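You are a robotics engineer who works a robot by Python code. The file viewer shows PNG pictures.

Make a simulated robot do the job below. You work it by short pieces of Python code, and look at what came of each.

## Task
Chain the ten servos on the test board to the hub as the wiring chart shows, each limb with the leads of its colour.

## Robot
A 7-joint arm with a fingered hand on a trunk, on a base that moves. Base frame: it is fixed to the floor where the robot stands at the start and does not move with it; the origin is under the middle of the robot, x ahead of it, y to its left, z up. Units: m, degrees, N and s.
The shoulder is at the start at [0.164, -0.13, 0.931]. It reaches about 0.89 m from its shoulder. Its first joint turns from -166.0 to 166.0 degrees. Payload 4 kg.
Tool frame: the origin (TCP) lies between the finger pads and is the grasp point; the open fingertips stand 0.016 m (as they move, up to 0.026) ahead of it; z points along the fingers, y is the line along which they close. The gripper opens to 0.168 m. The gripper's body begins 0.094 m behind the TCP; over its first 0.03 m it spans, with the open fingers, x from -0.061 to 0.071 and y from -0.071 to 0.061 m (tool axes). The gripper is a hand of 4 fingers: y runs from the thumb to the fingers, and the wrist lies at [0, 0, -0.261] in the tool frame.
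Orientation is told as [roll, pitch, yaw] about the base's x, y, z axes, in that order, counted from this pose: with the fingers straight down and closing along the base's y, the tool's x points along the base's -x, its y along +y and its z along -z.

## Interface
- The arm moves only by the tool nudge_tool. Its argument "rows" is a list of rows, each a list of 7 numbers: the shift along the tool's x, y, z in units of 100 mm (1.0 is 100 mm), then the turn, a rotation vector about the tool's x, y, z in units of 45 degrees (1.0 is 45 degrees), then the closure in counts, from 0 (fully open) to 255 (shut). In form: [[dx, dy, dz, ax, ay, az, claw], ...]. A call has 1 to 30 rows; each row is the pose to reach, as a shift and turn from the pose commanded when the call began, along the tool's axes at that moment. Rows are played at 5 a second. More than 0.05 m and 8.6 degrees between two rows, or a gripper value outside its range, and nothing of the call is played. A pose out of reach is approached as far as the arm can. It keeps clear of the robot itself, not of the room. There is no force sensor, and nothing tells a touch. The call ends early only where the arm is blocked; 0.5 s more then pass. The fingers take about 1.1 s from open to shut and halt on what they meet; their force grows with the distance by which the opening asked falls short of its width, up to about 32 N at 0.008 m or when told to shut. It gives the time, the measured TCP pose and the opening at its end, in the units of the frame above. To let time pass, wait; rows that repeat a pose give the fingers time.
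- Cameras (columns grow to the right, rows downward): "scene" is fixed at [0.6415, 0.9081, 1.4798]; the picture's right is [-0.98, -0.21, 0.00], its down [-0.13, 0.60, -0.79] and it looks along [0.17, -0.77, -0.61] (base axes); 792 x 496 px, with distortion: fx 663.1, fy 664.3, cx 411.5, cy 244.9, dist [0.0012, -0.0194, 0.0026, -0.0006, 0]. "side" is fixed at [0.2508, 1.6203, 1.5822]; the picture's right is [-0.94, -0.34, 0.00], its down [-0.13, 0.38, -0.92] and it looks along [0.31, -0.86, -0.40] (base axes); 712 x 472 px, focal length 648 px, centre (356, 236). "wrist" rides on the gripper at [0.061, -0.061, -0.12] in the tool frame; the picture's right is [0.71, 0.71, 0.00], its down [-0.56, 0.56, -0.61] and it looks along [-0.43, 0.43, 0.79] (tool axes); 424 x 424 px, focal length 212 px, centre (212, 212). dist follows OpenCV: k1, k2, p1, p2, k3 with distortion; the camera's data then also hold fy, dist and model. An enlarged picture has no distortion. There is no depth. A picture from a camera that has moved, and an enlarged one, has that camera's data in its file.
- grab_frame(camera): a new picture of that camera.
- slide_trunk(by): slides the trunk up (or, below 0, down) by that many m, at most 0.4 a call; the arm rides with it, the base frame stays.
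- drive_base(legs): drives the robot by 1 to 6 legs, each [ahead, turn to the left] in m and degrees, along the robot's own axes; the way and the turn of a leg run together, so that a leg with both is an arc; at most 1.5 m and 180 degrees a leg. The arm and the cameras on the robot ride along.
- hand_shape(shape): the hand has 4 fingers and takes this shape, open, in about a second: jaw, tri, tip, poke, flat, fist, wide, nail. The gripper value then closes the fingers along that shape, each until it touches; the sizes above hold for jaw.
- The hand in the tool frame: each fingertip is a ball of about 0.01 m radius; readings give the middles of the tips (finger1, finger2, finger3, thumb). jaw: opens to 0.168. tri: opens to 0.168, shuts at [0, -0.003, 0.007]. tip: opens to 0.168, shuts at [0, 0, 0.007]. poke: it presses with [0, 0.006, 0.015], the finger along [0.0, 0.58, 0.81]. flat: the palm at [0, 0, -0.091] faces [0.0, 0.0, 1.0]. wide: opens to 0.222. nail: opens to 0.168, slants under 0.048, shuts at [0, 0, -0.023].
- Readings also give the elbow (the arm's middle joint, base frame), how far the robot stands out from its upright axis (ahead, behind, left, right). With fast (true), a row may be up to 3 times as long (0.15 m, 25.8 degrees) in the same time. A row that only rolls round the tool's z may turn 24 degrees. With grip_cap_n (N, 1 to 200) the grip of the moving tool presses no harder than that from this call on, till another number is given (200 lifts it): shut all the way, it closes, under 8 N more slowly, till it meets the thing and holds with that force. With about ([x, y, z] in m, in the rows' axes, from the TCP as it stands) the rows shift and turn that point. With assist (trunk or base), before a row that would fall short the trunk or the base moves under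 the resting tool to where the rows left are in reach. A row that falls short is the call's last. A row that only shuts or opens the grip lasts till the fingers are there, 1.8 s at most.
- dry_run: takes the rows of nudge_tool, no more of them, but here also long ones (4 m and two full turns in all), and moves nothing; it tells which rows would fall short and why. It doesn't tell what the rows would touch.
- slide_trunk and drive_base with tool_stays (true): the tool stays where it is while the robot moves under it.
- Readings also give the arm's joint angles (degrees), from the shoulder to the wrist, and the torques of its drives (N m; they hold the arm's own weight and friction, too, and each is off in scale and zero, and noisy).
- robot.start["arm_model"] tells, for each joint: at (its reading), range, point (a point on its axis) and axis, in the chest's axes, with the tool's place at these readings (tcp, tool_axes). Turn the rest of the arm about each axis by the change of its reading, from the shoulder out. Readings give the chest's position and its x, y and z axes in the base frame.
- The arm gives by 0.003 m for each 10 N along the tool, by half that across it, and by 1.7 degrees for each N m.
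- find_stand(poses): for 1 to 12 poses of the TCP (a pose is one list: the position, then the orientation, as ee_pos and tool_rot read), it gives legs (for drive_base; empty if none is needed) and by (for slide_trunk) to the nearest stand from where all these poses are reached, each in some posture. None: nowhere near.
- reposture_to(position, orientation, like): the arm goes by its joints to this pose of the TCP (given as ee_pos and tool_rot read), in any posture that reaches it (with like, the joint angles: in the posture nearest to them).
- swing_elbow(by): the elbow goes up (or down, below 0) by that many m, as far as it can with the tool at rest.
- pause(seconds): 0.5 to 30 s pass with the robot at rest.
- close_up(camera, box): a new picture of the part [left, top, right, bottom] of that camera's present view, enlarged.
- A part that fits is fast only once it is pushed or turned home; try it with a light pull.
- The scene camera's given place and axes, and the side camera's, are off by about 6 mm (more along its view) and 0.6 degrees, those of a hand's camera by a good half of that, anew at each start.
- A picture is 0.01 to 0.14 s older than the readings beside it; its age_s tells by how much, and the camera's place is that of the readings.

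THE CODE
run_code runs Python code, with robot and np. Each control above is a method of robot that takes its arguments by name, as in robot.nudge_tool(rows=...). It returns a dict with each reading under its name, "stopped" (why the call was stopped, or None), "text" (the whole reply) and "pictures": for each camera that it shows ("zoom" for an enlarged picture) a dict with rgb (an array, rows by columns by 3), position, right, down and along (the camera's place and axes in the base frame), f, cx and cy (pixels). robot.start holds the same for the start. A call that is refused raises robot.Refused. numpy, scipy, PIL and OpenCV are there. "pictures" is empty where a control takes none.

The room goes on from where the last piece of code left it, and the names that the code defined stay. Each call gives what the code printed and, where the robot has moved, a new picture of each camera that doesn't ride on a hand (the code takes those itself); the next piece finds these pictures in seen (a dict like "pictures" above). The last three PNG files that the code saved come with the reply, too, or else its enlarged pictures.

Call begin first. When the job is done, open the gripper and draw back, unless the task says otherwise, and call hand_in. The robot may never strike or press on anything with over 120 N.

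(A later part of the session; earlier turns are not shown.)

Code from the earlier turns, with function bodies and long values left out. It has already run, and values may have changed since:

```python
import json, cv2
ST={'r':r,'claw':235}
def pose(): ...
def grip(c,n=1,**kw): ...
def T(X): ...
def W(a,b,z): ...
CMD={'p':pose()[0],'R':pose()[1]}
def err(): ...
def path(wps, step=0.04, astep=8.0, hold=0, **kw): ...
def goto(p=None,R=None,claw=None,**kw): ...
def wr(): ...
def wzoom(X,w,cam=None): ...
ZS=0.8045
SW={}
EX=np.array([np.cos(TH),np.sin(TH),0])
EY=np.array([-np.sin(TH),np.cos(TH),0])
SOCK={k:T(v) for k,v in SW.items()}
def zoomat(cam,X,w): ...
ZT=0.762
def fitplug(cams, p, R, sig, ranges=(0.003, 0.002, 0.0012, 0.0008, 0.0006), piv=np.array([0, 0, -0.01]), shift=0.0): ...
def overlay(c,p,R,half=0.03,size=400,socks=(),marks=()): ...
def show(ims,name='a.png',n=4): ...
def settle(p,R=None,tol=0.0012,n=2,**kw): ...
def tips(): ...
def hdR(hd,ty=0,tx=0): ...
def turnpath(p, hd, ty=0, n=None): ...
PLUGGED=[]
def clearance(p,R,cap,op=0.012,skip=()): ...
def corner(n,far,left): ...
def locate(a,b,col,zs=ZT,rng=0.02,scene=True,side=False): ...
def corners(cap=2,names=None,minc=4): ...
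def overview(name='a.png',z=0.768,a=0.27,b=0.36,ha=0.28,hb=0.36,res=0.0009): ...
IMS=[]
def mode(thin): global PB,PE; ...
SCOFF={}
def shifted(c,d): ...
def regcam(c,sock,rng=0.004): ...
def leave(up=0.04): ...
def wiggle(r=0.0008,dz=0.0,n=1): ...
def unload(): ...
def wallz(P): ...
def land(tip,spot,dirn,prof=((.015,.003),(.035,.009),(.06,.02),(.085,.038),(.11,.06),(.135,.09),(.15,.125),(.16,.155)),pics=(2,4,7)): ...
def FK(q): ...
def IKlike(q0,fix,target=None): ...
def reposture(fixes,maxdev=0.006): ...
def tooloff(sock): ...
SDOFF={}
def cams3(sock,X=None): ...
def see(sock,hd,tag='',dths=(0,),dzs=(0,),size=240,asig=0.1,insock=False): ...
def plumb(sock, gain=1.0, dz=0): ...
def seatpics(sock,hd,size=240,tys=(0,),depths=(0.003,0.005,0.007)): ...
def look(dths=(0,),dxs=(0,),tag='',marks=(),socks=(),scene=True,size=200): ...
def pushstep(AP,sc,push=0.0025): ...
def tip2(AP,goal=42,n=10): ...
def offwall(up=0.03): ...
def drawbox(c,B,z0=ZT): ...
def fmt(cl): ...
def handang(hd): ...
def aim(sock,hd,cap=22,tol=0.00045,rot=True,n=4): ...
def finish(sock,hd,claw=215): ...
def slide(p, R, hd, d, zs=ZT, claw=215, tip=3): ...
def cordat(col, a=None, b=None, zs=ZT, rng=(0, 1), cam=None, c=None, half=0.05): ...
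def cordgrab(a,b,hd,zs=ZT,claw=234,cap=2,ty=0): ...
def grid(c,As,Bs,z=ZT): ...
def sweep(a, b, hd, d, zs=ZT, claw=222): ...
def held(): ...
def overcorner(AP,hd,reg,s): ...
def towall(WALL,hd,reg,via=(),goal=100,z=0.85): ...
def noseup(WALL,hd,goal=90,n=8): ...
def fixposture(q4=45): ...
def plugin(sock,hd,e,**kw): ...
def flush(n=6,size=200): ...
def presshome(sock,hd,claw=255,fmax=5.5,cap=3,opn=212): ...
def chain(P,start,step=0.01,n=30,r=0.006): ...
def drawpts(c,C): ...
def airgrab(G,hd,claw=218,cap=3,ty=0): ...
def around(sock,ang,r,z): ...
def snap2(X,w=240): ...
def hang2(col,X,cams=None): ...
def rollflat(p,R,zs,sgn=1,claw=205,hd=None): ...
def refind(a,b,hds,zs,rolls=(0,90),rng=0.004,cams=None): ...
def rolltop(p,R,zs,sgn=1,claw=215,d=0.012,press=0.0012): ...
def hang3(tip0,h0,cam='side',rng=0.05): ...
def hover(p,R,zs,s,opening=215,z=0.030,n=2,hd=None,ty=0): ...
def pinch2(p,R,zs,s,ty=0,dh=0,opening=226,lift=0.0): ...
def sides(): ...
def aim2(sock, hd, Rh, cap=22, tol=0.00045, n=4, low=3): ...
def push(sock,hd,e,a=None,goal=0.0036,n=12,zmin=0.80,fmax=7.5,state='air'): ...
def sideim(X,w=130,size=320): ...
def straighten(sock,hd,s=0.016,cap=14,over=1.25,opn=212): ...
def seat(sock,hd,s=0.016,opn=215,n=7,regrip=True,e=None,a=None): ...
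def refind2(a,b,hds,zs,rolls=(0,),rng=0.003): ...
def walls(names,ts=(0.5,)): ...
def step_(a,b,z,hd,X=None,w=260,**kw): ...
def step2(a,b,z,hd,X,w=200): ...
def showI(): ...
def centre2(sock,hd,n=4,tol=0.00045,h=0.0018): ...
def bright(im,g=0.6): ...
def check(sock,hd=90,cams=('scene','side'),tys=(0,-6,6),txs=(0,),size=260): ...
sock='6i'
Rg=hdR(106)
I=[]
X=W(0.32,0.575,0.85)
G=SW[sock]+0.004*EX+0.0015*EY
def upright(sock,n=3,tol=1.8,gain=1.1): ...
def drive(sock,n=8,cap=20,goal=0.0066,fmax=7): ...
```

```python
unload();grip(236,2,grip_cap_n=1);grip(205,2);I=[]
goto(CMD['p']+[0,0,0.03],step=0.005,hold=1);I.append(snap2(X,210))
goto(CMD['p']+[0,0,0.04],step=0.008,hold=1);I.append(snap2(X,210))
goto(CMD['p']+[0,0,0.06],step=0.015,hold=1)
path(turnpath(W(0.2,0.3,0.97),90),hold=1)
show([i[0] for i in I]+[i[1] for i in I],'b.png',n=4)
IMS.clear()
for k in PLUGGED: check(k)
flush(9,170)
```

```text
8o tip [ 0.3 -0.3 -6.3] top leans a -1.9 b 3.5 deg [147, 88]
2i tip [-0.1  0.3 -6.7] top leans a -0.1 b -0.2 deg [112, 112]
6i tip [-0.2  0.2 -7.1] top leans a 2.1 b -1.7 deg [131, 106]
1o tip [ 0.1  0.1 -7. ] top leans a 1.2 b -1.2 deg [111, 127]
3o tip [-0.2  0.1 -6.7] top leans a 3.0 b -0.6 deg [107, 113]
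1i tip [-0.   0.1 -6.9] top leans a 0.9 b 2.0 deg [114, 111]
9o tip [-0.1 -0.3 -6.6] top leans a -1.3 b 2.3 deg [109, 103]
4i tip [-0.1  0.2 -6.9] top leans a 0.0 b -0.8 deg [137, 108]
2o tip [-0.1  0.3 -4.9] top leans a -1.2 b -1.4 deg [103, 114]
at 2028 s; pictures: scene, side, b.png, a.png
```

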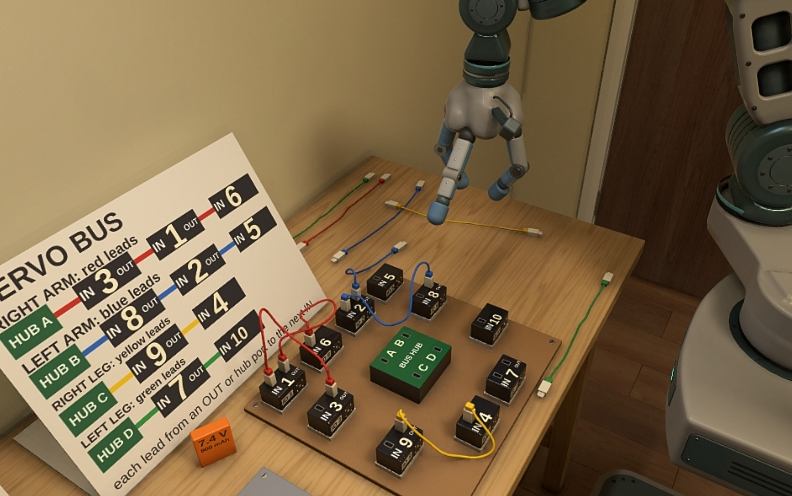

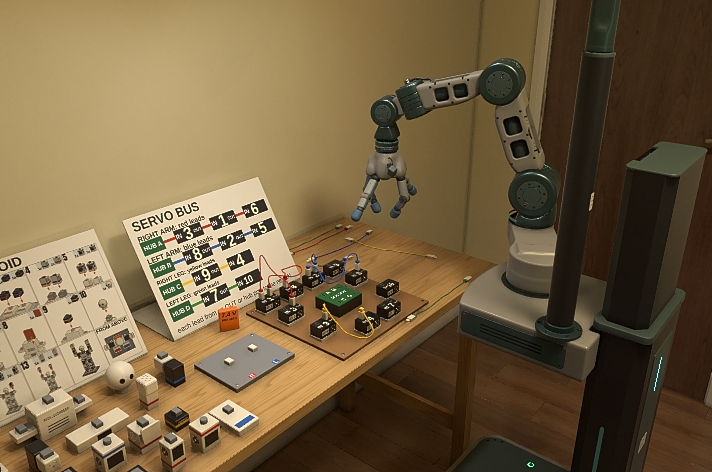

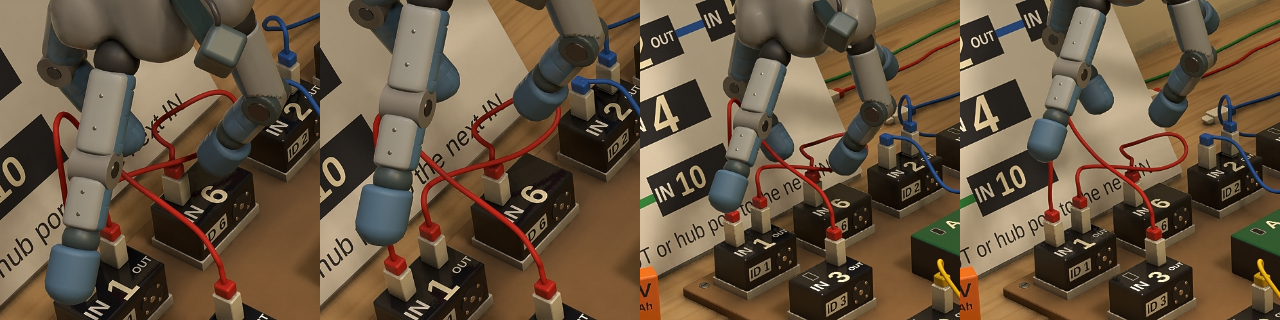

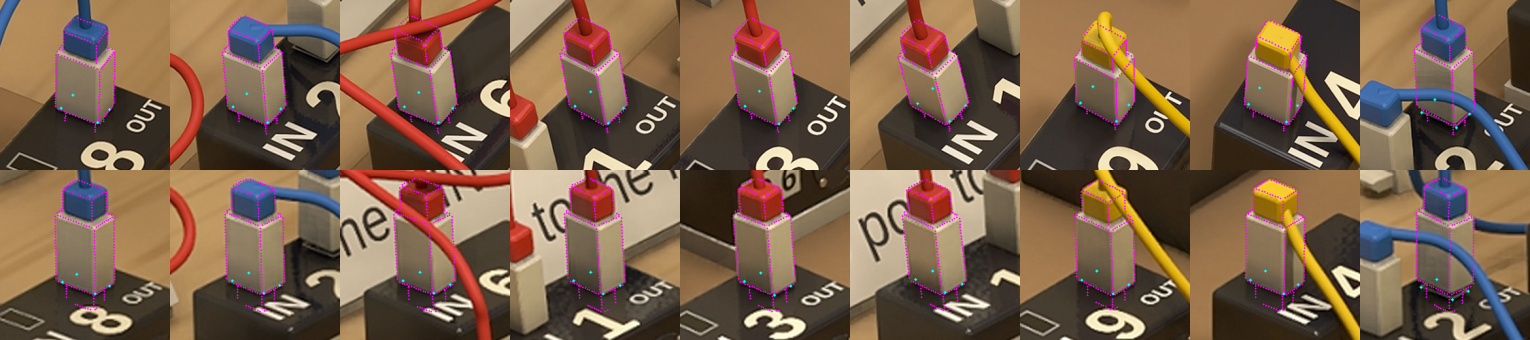

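```python
def reseat(sock,hd,h=0.023,opn=212,ty=0,goal=0.0066):
    Rg=hdR(hd,ty);G=SW[sock]-Rg@[0,0,0.005]*[1,1,0]
    for cap in (1,25): print(cap,fmt(clearance(G+[0,0,h-0.003],Rg,cap,skip=('plug'+sock,))))
    if CMD['p'][2]>ZS+0.06: path(turnpath(G+[0,0,max(0.10,CMD['p'][2]-ZS)],hd),hold=1)
    ST['hd']=hd;settle(G+[0,0,0.05],Rg,claw=opn,step=0.012,grip_cap_n=1)
    settle(G+[0,0,h],step=0.005,tol=0.001)
    c0=wr();dw=regcam(wzoom(SW[sock],150,c0),sock)
    if dw is not None: goto(CMD['p']-dw*[1,1,0],hold=1);print('dw',np.round(dw*1000,1))
    grip(236,2,grip_cap_n=1);grip(255,3,grip_cap_n=2);grip(255,3,grip_cap_n=4);print(tips())
    upright(sock,n=3);e=drive(sock,goal=goal)
    unload();grip(236,2,grip_cap_n=1);grip(opn,2);goto(CMD['p']+[0,0,0.012],step=0.005,hold=1)
    return check(sock,cams=('wrist','scene','side'),size=220)[0]
IMS.clear()
try: reseat('2o',105)
finally: flush(6,220)
```

```text
1 {'pinch': (4.5, 's2'), 'front': (12.6, 'plug6i')}
25 {'rear': (10.6, 's5'), 'pinch': (4.5, 's2'), 'front': (5.7, 's6')}
dw [0.2 0.9 0. ]
w 11.9 side x 112 z -2.6 | f2 [-0.1 14.3  6.1] th [  0.  -15.1   5.7]
2o tip [-0.   0.3 -6.2] top leans a -0.6 b -1.3 deg [81, 85, 84]
2o tip [-0.5  0.6 -4.2] top leans a -0.6 b -0.3 deg [73, 79, 85]
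     errz 0.2 z 0.8277 w 13.0
2o tip [ 0.1  0.  -6.5] top leans a 1.3 b -2.1 deg [77, 79, 87]
     errz 0.8 z 0.8263 w 12.8
2o tip [-0.1  0.  -6.3] top leans a 0.9 b -1.0 deg [66, 75, 88]
     errz 2.6 z 0.8261 w 12.8
2o tip [-0.   0.1 -6.2] top leans a 0.0 b -1.0 deg [71, 81, 100]
     errz 4.9 z 0.8264 w 13.1
2o tip [ 0.   0.1 -6.1] top leans a -0.6 b -0.5 deg [62, 85, 85]
     errz 5.8 z 0.8260 w 13.0
2o tip [-0.4  0.4 -6.2] top leans a -1.1 b -1.0 deg [60, 79, 75]
     errz 5.7 z 0.8246 w 13.1
2o tip [-0.5  0.5 -6.3] top leans a 0.1 b -1.2 deg [56, 81, 85]
     errz 6.6 z 0.8242 w 13.1
2o tip [-0.3  0.3 -6.6] top leans a -0.4 b -0.3 deg [66, 83, 74]
     errz 6.6 z 0.8229 w 13.2
2o tip [-0.6  0.7 -6.5] top leans a 2.9 b -2.6 deg [97, 107, 111]
at 2057 s; pictures: scene, side, a.png
```

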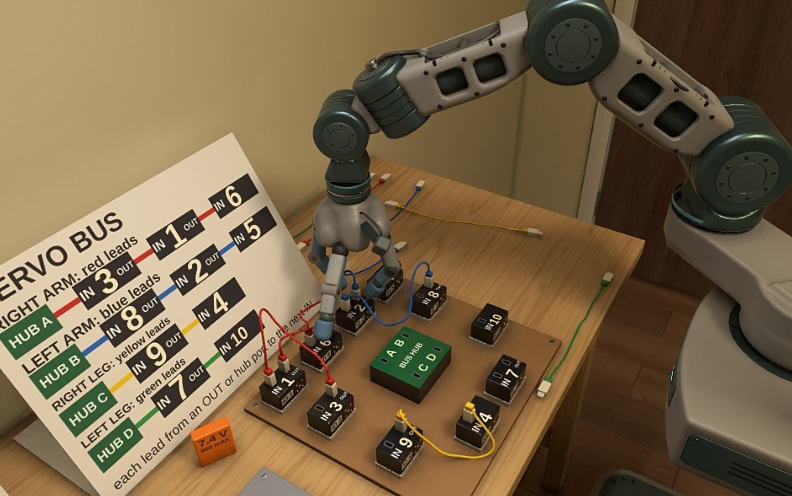

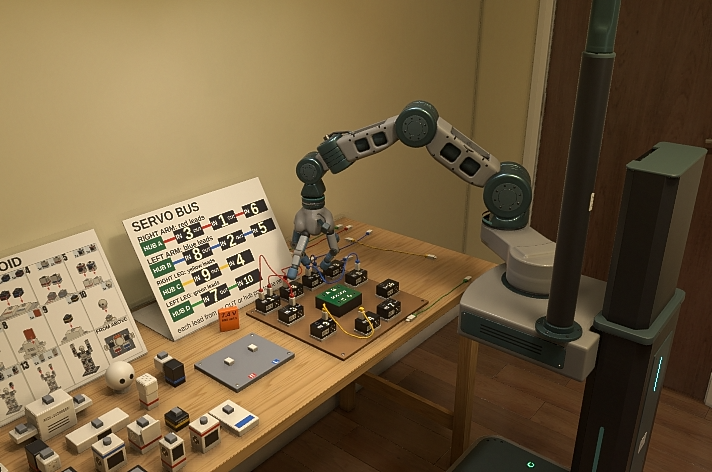

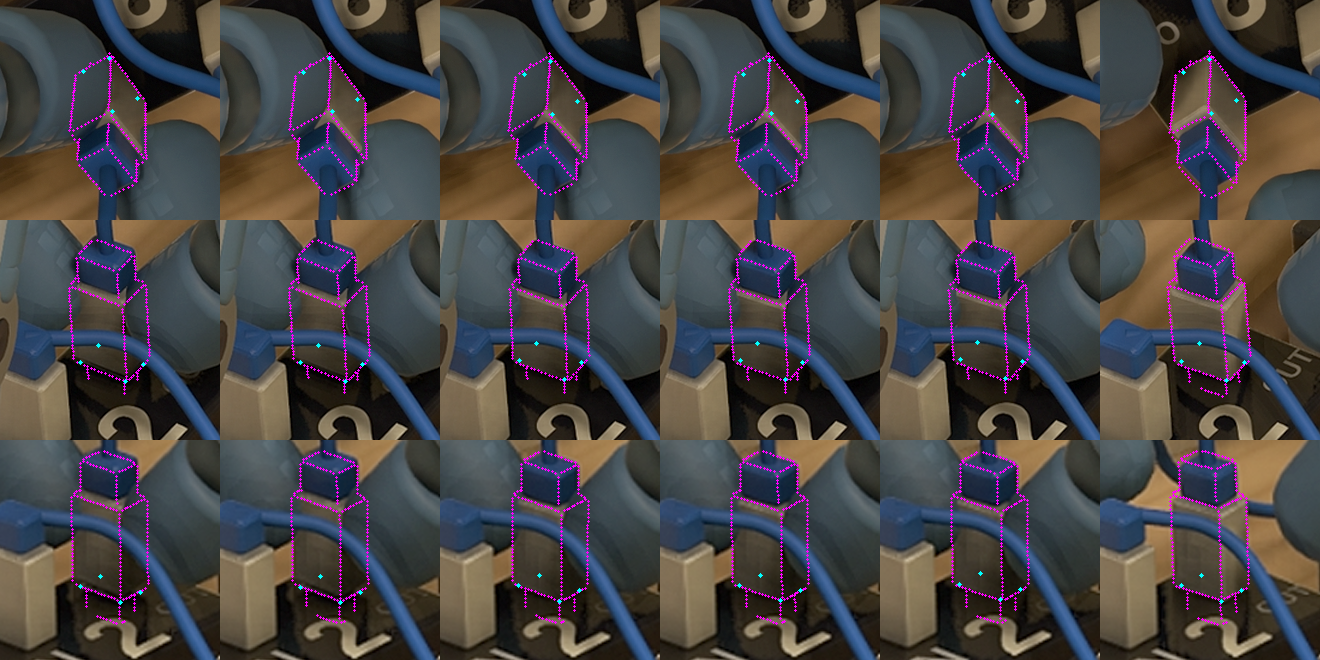

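```python
goto(CMD['p']+[0,0,0.09],step=0.008,hold=1);path(turnpath(W(0.25,0.27,0.93),90),hold=1)
def check(sock,hd=90,cams=('scene','side'),tys=(0,),txs=(0,),size=260,dps=(0.004,0.005,0.006,0.007)):
    X=SW[sock]+[0,0,0.012];cs=[]
    if 'wrist' in cams:
        c0=wr();dw=regcam(wzoom(SW[sock],150,c0),sock);cs.append(shifted(wzoom(X,90,c0),dw if dw is not None else np.zeros(3)))
    if 'scene' in cams:
        c=zoomat('scene',X,125);d=regcam(c,sock,0.003);cs.append(shifted(c,d if (d is not None and ST['regv']>0.25) else SCOFF.get(sock,np.zeros(3))))
    if 'side' in cams:
        c=zoomat('side',X,100);d=regcam(c,sock,0.003);cs.append(shifted(c,d if (d is not None and ST['regv']>0.2) else SDOFF.get(sock,np.zeros(3))))
    res=[]
    for ty in tys:
        for tx in txs:
            for dp in dps:
                R=hdR(hd,ty,tx);p=SW[sock]-[0,0,dp]-R[:,2]*0.007
                res.append(fitplug(cs,p,R,[0.0008,0.0008,0.002,0.1,0.1,0.05],ranges=(0.0018,0.0012,0.0008,0.0006),shift=0.0004,piv=np.array([0,0,0.007])))
    p,R,q,x=max(res,key=lambda o:sum(o[2]));e=T(p+R[:,2]*0.007)-SOCK[sock];top=-R[:,2]
    alt=sorted({(round((ZS-(o[0]+o[1][:,2]*0.007)[2])*1000,1),sum(o[2])) for o in res},key=lambda t:-t[1])
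    print(sock,'tip',np.round(e*1000,1),'top leans a %.1f b %.1f deg'%(np.degrees(top@EX),np.degrees(top@EY)),q,'alt',[(float(d),int(v)) for d,v in alt[:4]])
    IMS.append([overlay(c,p,R,size=size,half=0.022,socks=[sock]) for c in cs]);ST['cs']=cs;return e,p,R
IMS.clear()
for k in ('2o','2i','6i'): check(k)
flush(3,300)
X=(SW['2o']+SW['2i'])/2+[0,0,0.01]
show([bright(cv2.resize(zoomat('scene',X,80)['rgb'],(700,438)),0.7),bright(cv2.resize(zoomat('side',X,56)['rgb'],(660,438)),0.7)],'b.png',n=2)
```

```text
2o tip [-0.   0.1 -6.6] top leans a -0.2 b -0.1 deg [111, 106] alt [(6.6, 217), (6.7, 215), (6.8, 214), (6.7, 212)]
2i tip [-0.1  0.2 -6.7] top leans a -0.1 b -0.1 deg [110, 110] alt [(6.9, 220), (6.7, 220), (6.8, 220), (7.0, 218)]
6i tip [-0.2  0.1 -7. ] top leans a 1.4 b -0.9 deg [123, 110] alt [(7.0, 233), (7.0, 232), (6.9, 230), (6.8, 225)]
at 2061 s; pictures: scene, side, a.png, b.png
```

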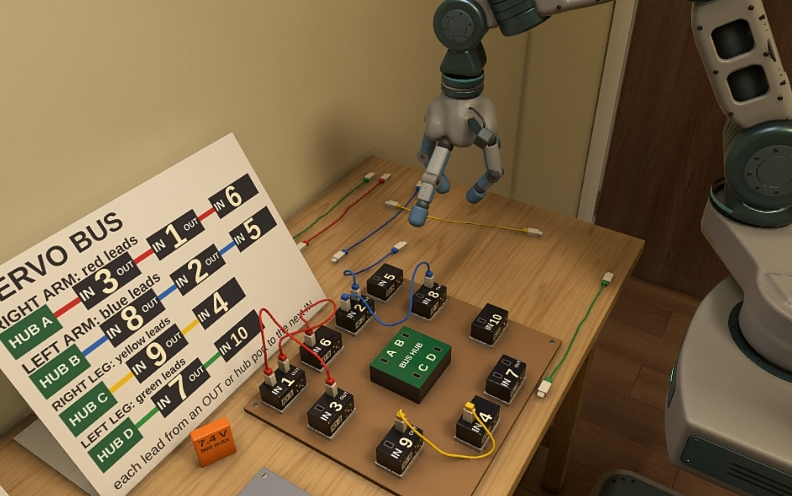

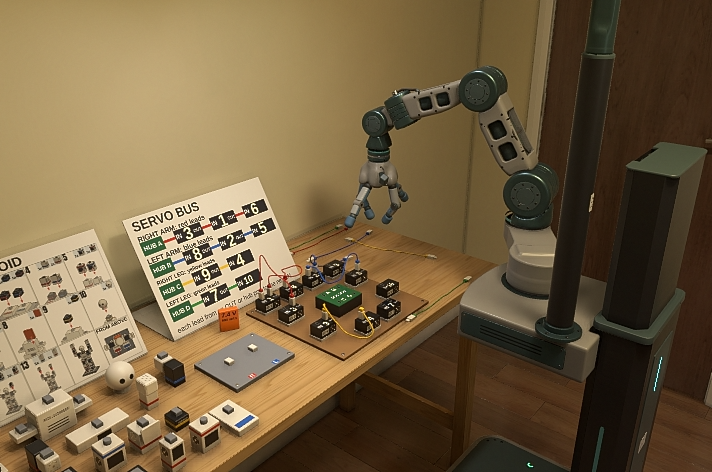

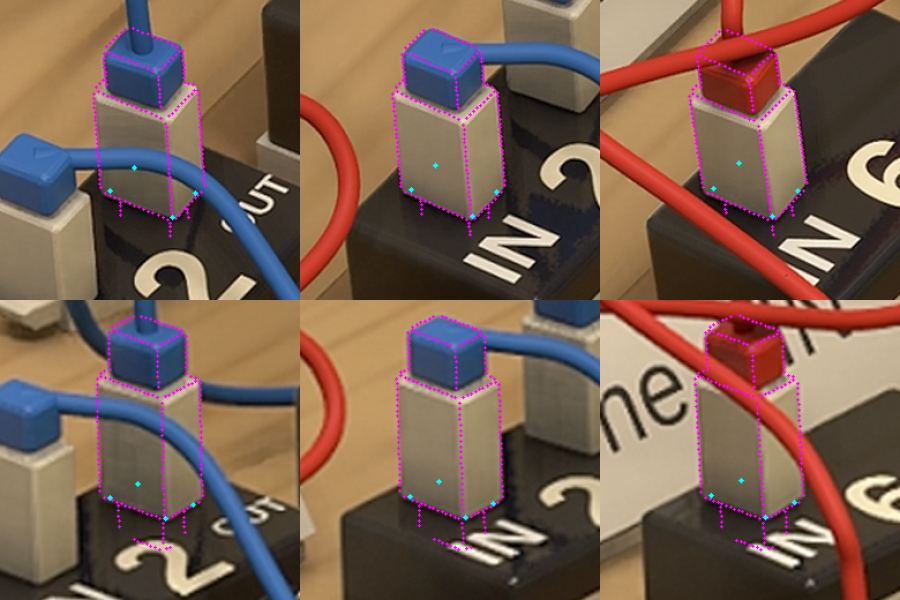

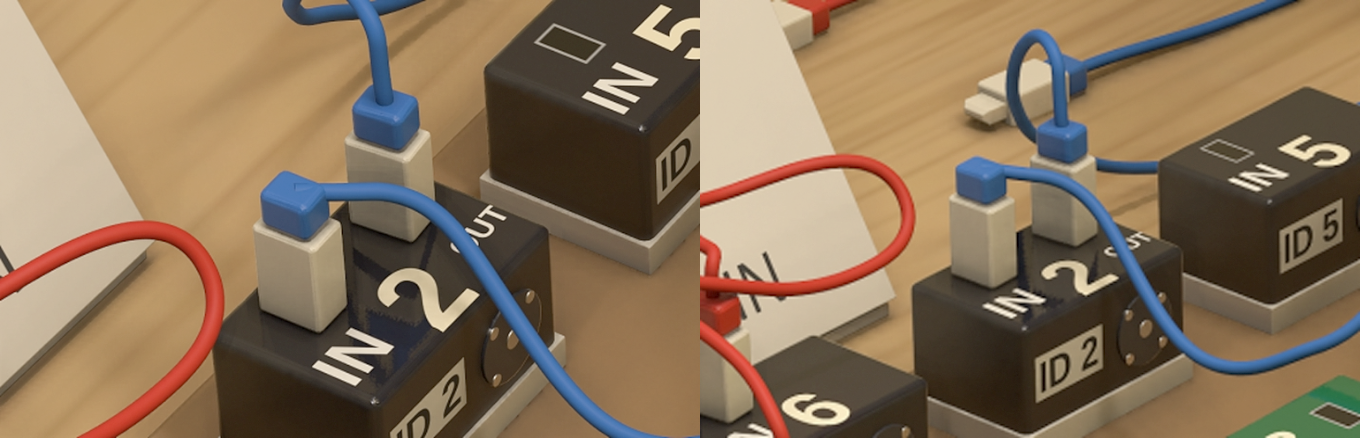

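```python
overview('b.png',a=0.33,b=0.33,ha=0.16,hb=0.2,res=0.0006)
path(turnpath(W(0.33,0.25,0.91),0));path(turnpath(W(0.345,0.25,0.87),-65),hold=1);print(ST['r']['joint angles'],ST['r']["joints allow a turn about the tool's z of"])
settle(W(0.345,0.25,0.845),hdR(-65),claw=200,tol=0.002)
mode(False);p,R,ims=locate(0.35,0.245,'blue',rng=0.025)
show([cv2.resize(i,(320,320)) for i in ims]+[cv2.resize(wr()['rgb'],(320,320))]+snap2(W(0.35,0.33,0.79),240))
```

```text
[38.6, -42.4, 40.6, 80.9, 0.4, 58.9, 158.4] [10.0, -330.0]
guess 1.55 0.3630 0.2644 -102
centre [0.3631 0.2639 0.7651] heading -99.2 down 0.2 widthaxis az 170.8 el -0.1 [130, 44]
at 2067 s; pictures: scene, side, b.png, a.png
```

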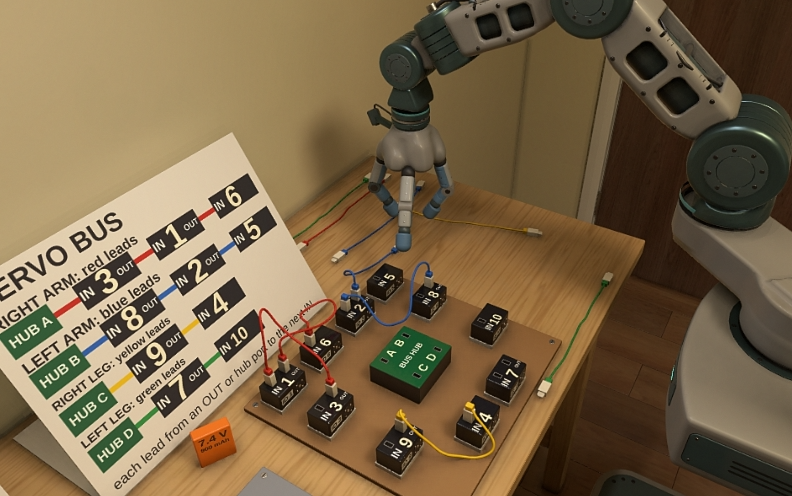

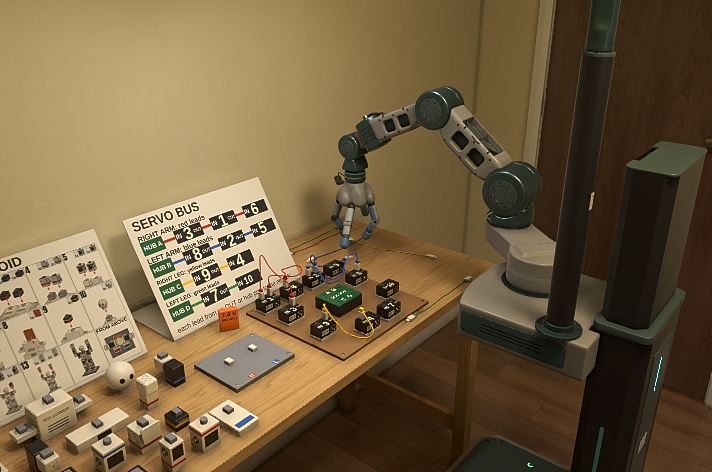

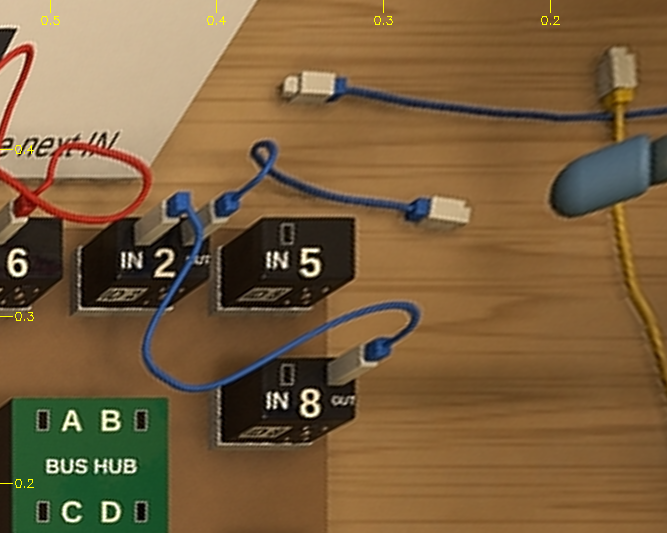

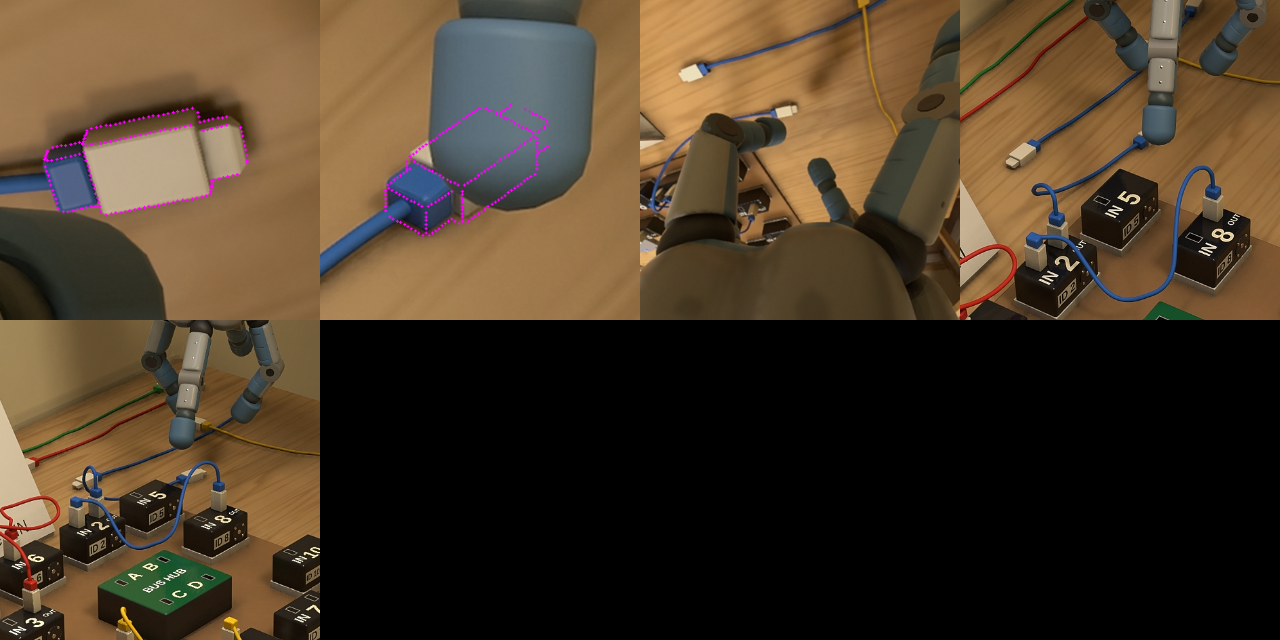

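```python
goto(W(0.33,0.22,0.91));path(turnpath(W(0.33,0.22,0.91),100));path(turnpath(W(0.364,0.268,0.90),254),hold=1)
print(ST['r']['joint angles'],ST['r']["joints allow a turn about the tool's z of"])
print(corners(names=['s5'],minc=0))
settle(W(0.364,0.268,ZT+0.036),hdR(254),claw=215,step=0.012,grip_cap_n=1)
p,R,ims=refind(0.363,0.264,(-99,),ZT,rolls=(0,));s=0.014
zz=R[:,2];h=np.degrees(np.arctan2(zz@EY,zz@EX))%360
pinch2(p,R,ZT,s,dh=min(0,256-h),lift=0.012)
show([cv2.resize(i,(320,320)) for i in ims]+snap2(W(0.35,0.33,0.79),240));print(ST['r']['joint angles'])
```

```text
[48.7, -56.6, 48.6, 60.0, 0.4, 71.8, -156.5] [330.0, -10.0]
[('s5', 0, 0, [(-155, 30), (-145, 21)]), ('s5', 1, 0, [(-65, 0), (-55, 15), (-45, 13)])]
centre [0.3635 0.263  0.7649] heading -99.0 down -0.8 widthaxis az 171.0 el 0.5 [157, 69, 69]
{'rear': (15.8, 'table'), 'front': (15.8, 'table')}
pinch [-0.4 -0.7  1.2  0.  -0.   0.2] 0.2 w 8.6 side x 122 z -9.8 | f2 [ 0.  14.3  7.1] th [ -0.6 -14.7   7.7]
[50.8, -58.9, 60.5, 61.8, 0.2, 58.1, -157.9]
at 2090 s; pictures: scene, side, a.png
```

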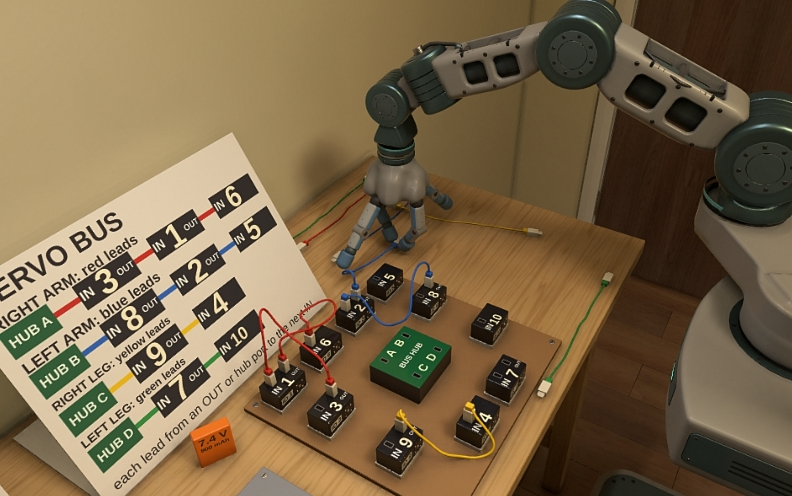

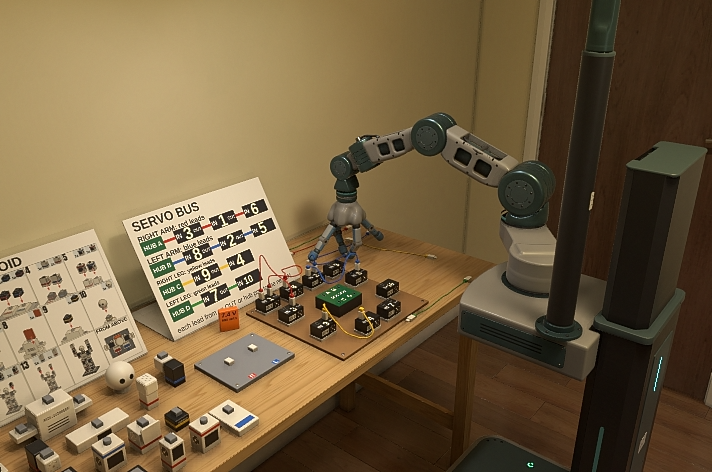

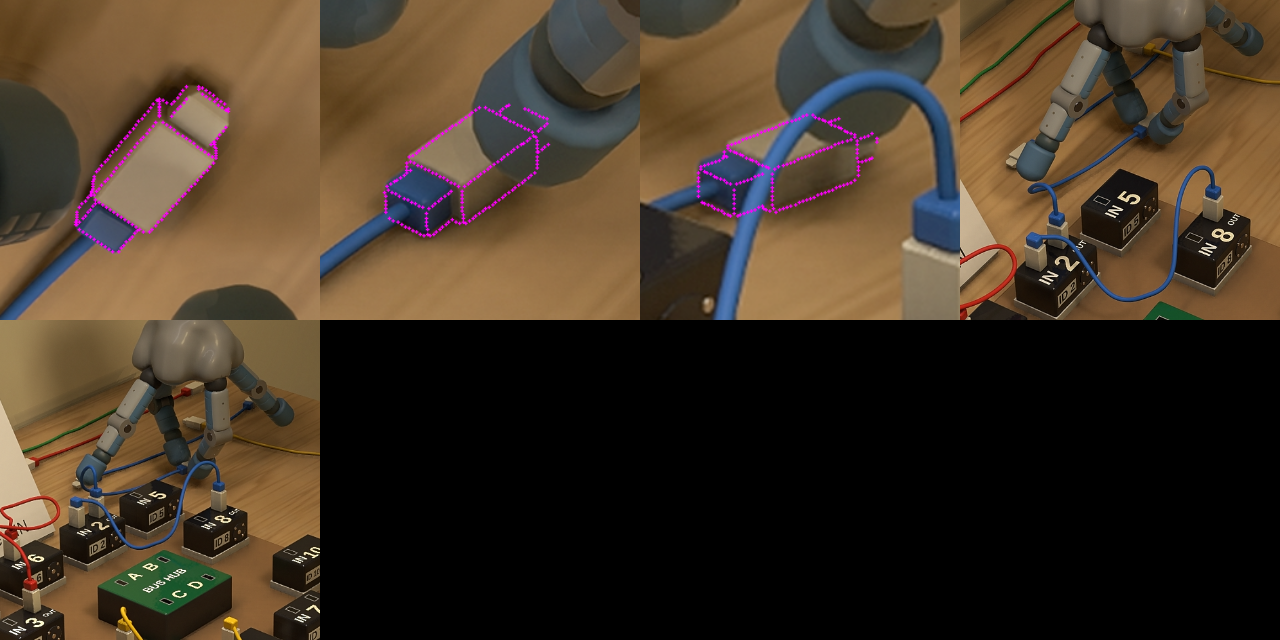

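```python
I=[];X=W(0.32,0.37,0.81);AP=corner('s5',0,0);hd=213
try:
    step2(0.362,0.28,0.825,245,X,170)
    step2(0.335,0.30,0.84,228,X,170)
    step2(0.31,0.335,0.842,215,X,170)
    IMS.clear();overcorner(AP,hd,'5i',s);I.append(snap2(X,240))
finally: show([i[0] for i in I]+[i[1] for i in I],'b.png',n=len(I));flush(1,260)
```

```text
over piv 0 s 15.4 off 7.5 lean -1 tw -0 y 0.8 [92, 61, 48] w 8.6  apex [-11.9   1.  -18.1]
at 2098 s; pictures: scene, side, b.png, a.png
```

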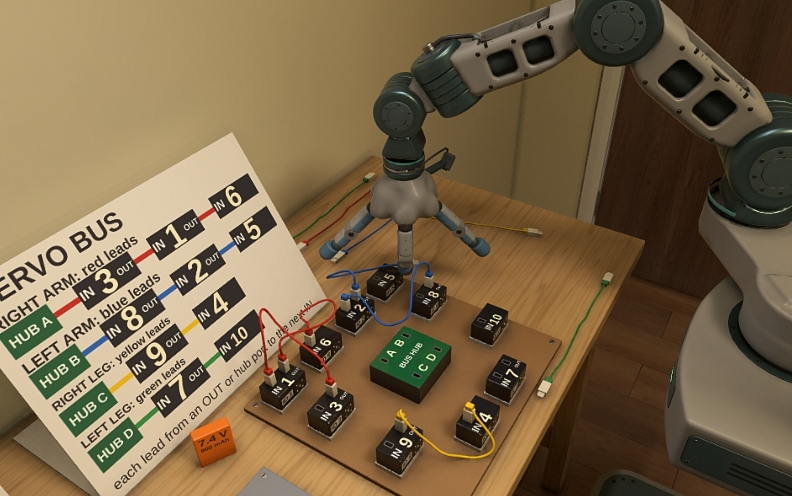

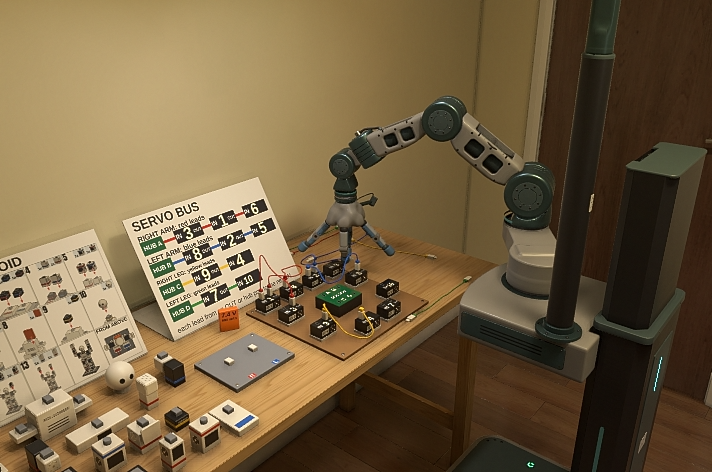

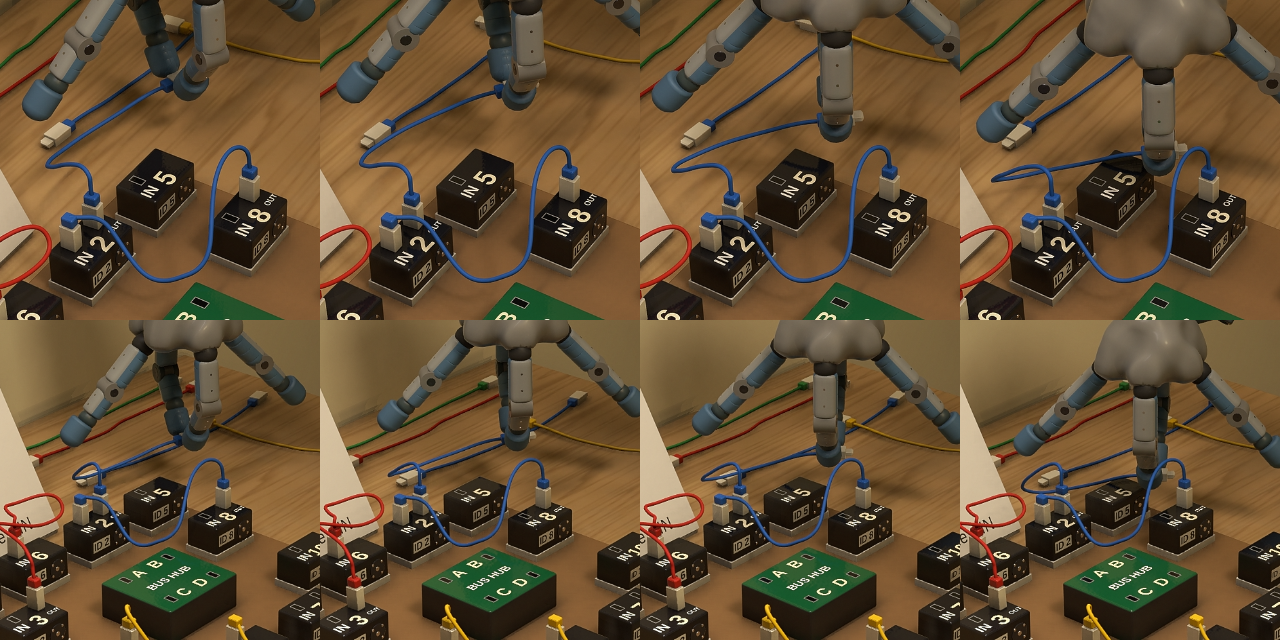

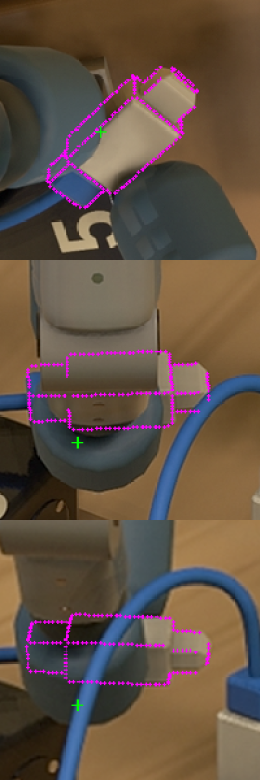

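```python
try: tip2(AP,goal=55)
finally: flush(8)
print(np.round(err(),1));show(snap2(X,200),'b.png')
```

```text
push 18 piv 8 s 15.9 off 3.8 lean 2 tw -1 y 0.8 [101, 52, 42] w 9.0  apex [ -5.    0.8 -17.6]
push 26 piv 20 s 15.9 off 3.7 lean 2 tw 1 y 0.7 [104, 61, 59] w 8.0  apex [ -4.3  -0.4 -25.5]
push 26 piv 35 s 15.8 off 3.4 lean 1 tw 2 y 0.5 [89, 67, 22] w 8.0  apex [ -3.   -1.  -25.3]
push 26 piv 49 s 16.3 off 3.7 lean 0 tw 2 y -0.2 [88, 30, 38] w 7.7  apex [ -3.1  -0.2 -25.6]
push 26 piv 64 s 16.6 off 2.8 lean 0 tw 1 y -0.0 [98, 26, 35] w 7.7  apex [ -1.8   0.2 -26.8]
push 26 piv 62 s 17.6 off 2.0 lean -1 tw 6 y -0.7 [45, 39, 40] w 7.7  apex [ -0.3  -1.1 -26.9]
push 26 piv 60 s 17.4 off 1.0 lean 0 tw 9 y -0.9 [45, 35, 47] w 7.7  apex [ -0.3  -0.4 -25.8]
[ 2.3  0.3  0.4 -0.   0.1  0. ]
at 2108 s; pictures: scene, side, a.png, b.png
```

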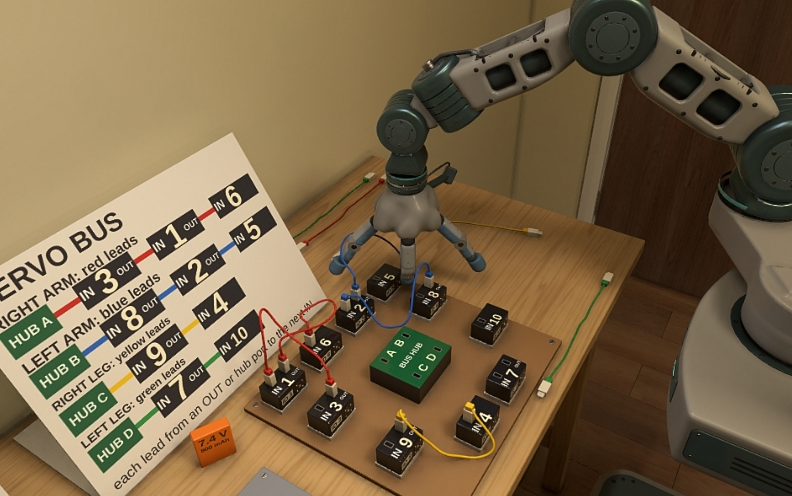

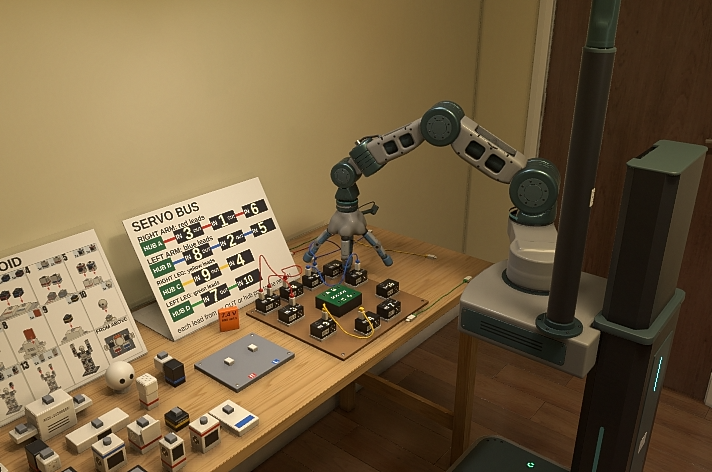

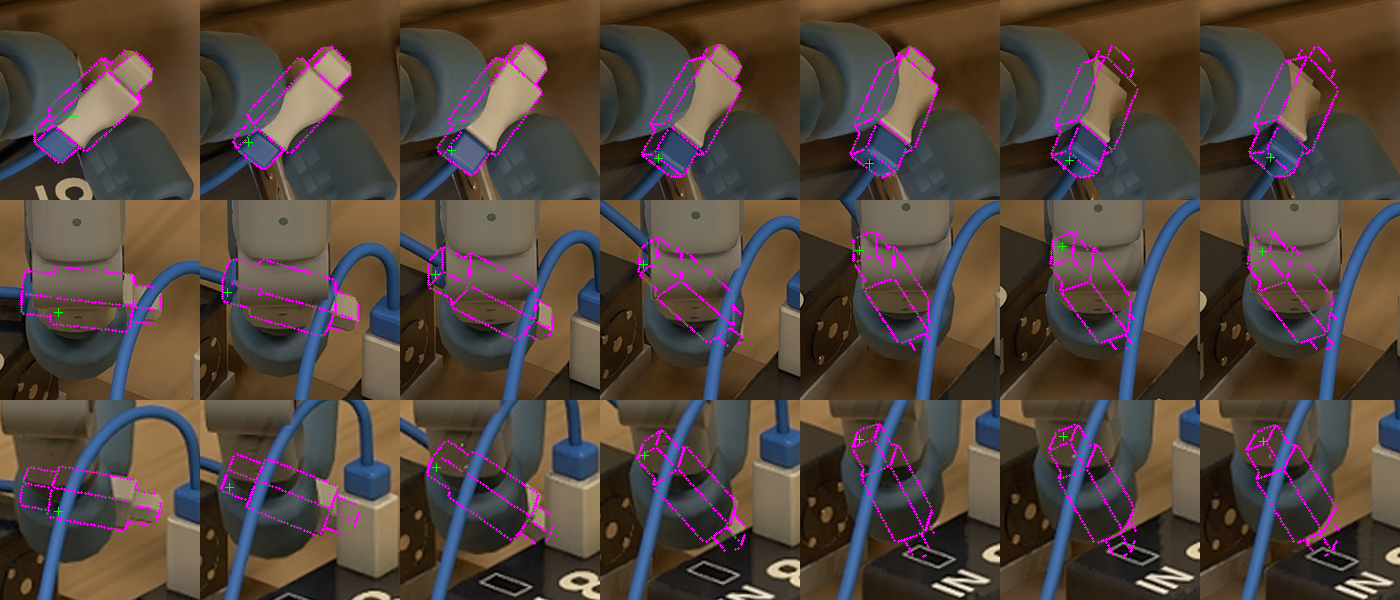

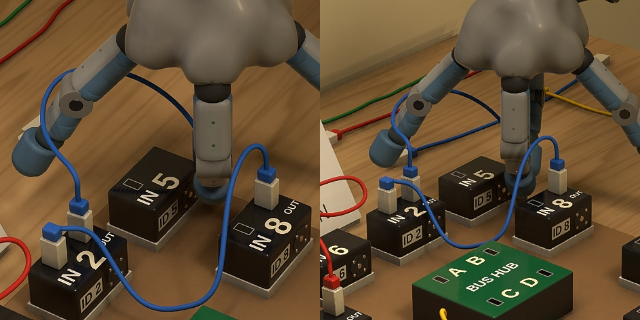

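```python
I=[];leave(0.045);I.append(snap2(X,240));held()
step2(0.305,0.345,0.865,245,X,170)
step2(0.318,0.35,0.865,270,X,170)
show([i[0] for i in I]+[i[1] for i in I],'b.png',n=len(I));print(ST['r']['joint angles'],tips())
IMS.clear();ST['reg']='5i';look((-12,0,12,24),(0,0.002),tag='carried');look((-5,0,5),tag='again');flush(2,280)
```

```text
[54.6, -73.5, 49.9, 68.2, 0.3, 62.1, -160.8] w 7.7 side x 112 z -3.5 | f2 [-0.3 11.8  6. ] th [ -0.2 -13.3   5.2]
carried piv 72 s 17.4 off 2.5 lean 2 tw 3 y -0.0 [54, 71, 66] w 7.7 NOREG 
again piv 72 s 17.3 off 2.5 lean 2 tw 2 y 0.1 [65, 72, 68] w 7.7 NOREG
at 2115 s; pictures: scene, side, b.png, a.png
```

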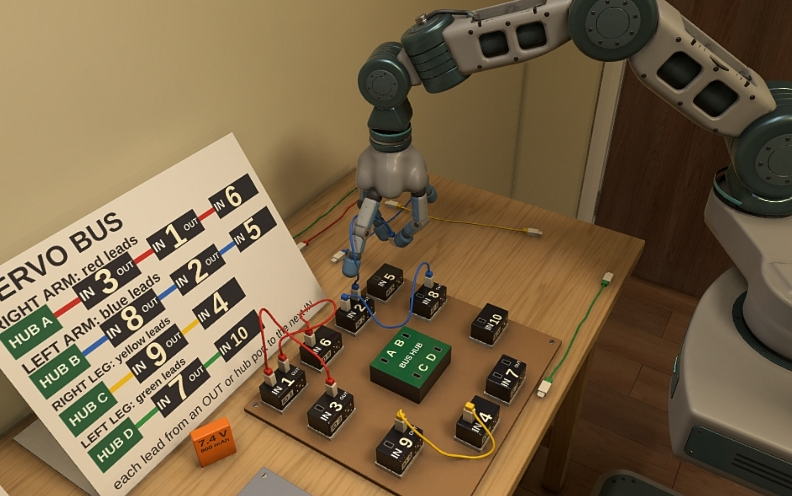

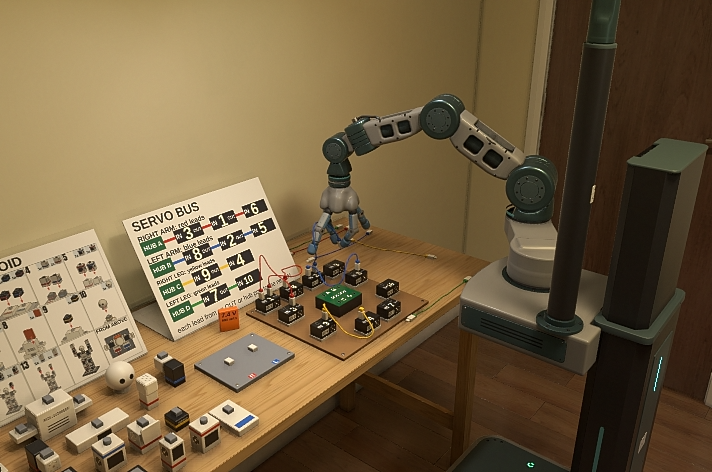

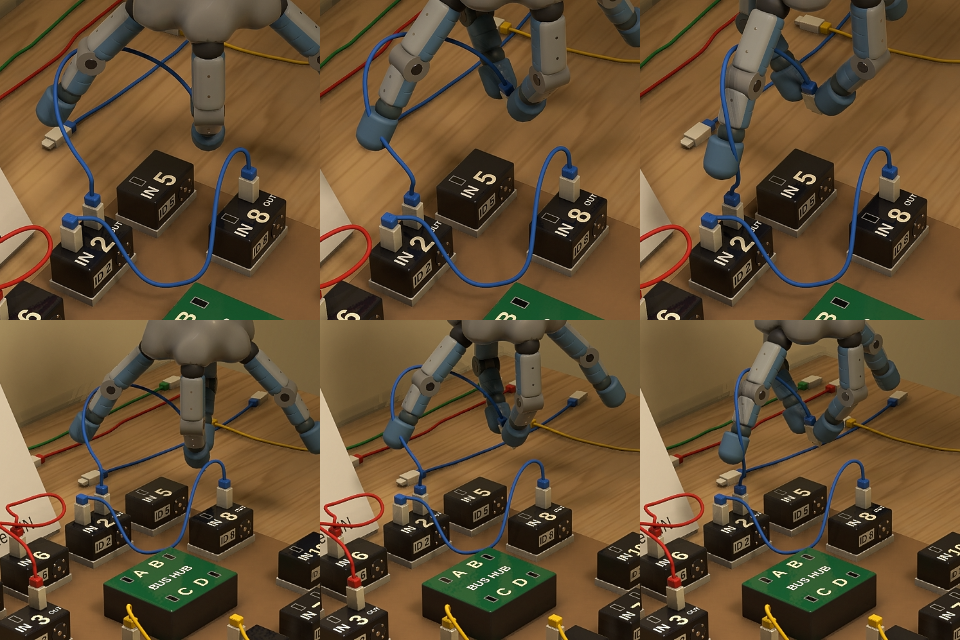

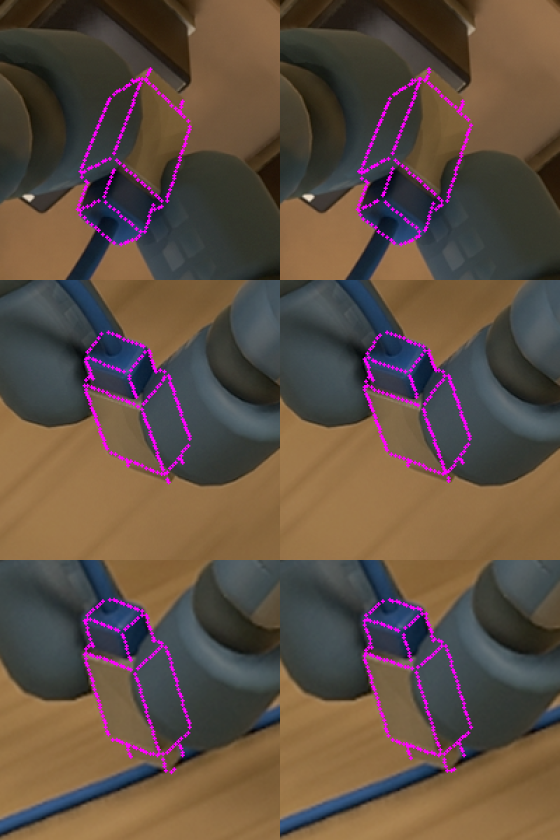

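```python
I=[];grip(255,4,grip_cap_n=9);X=W(0.32,0.39,0.86)
step2(0.318,0.325,0.88,266,X,150)
step2(0.315,0.30,0.89,262,X,150)
step2(0.315,0.285,0.90,262,X,150)
showI();print(sides(),tips())
```

```text
front [98.  6.] rear [-99.   5.] w 7.7 side x 98 z 5.5 | f2 [ 0.3 11.6  6.1] th [  0.4 -12.1   6. ]
at 2119 s; pictures: scene, side, a.png
```

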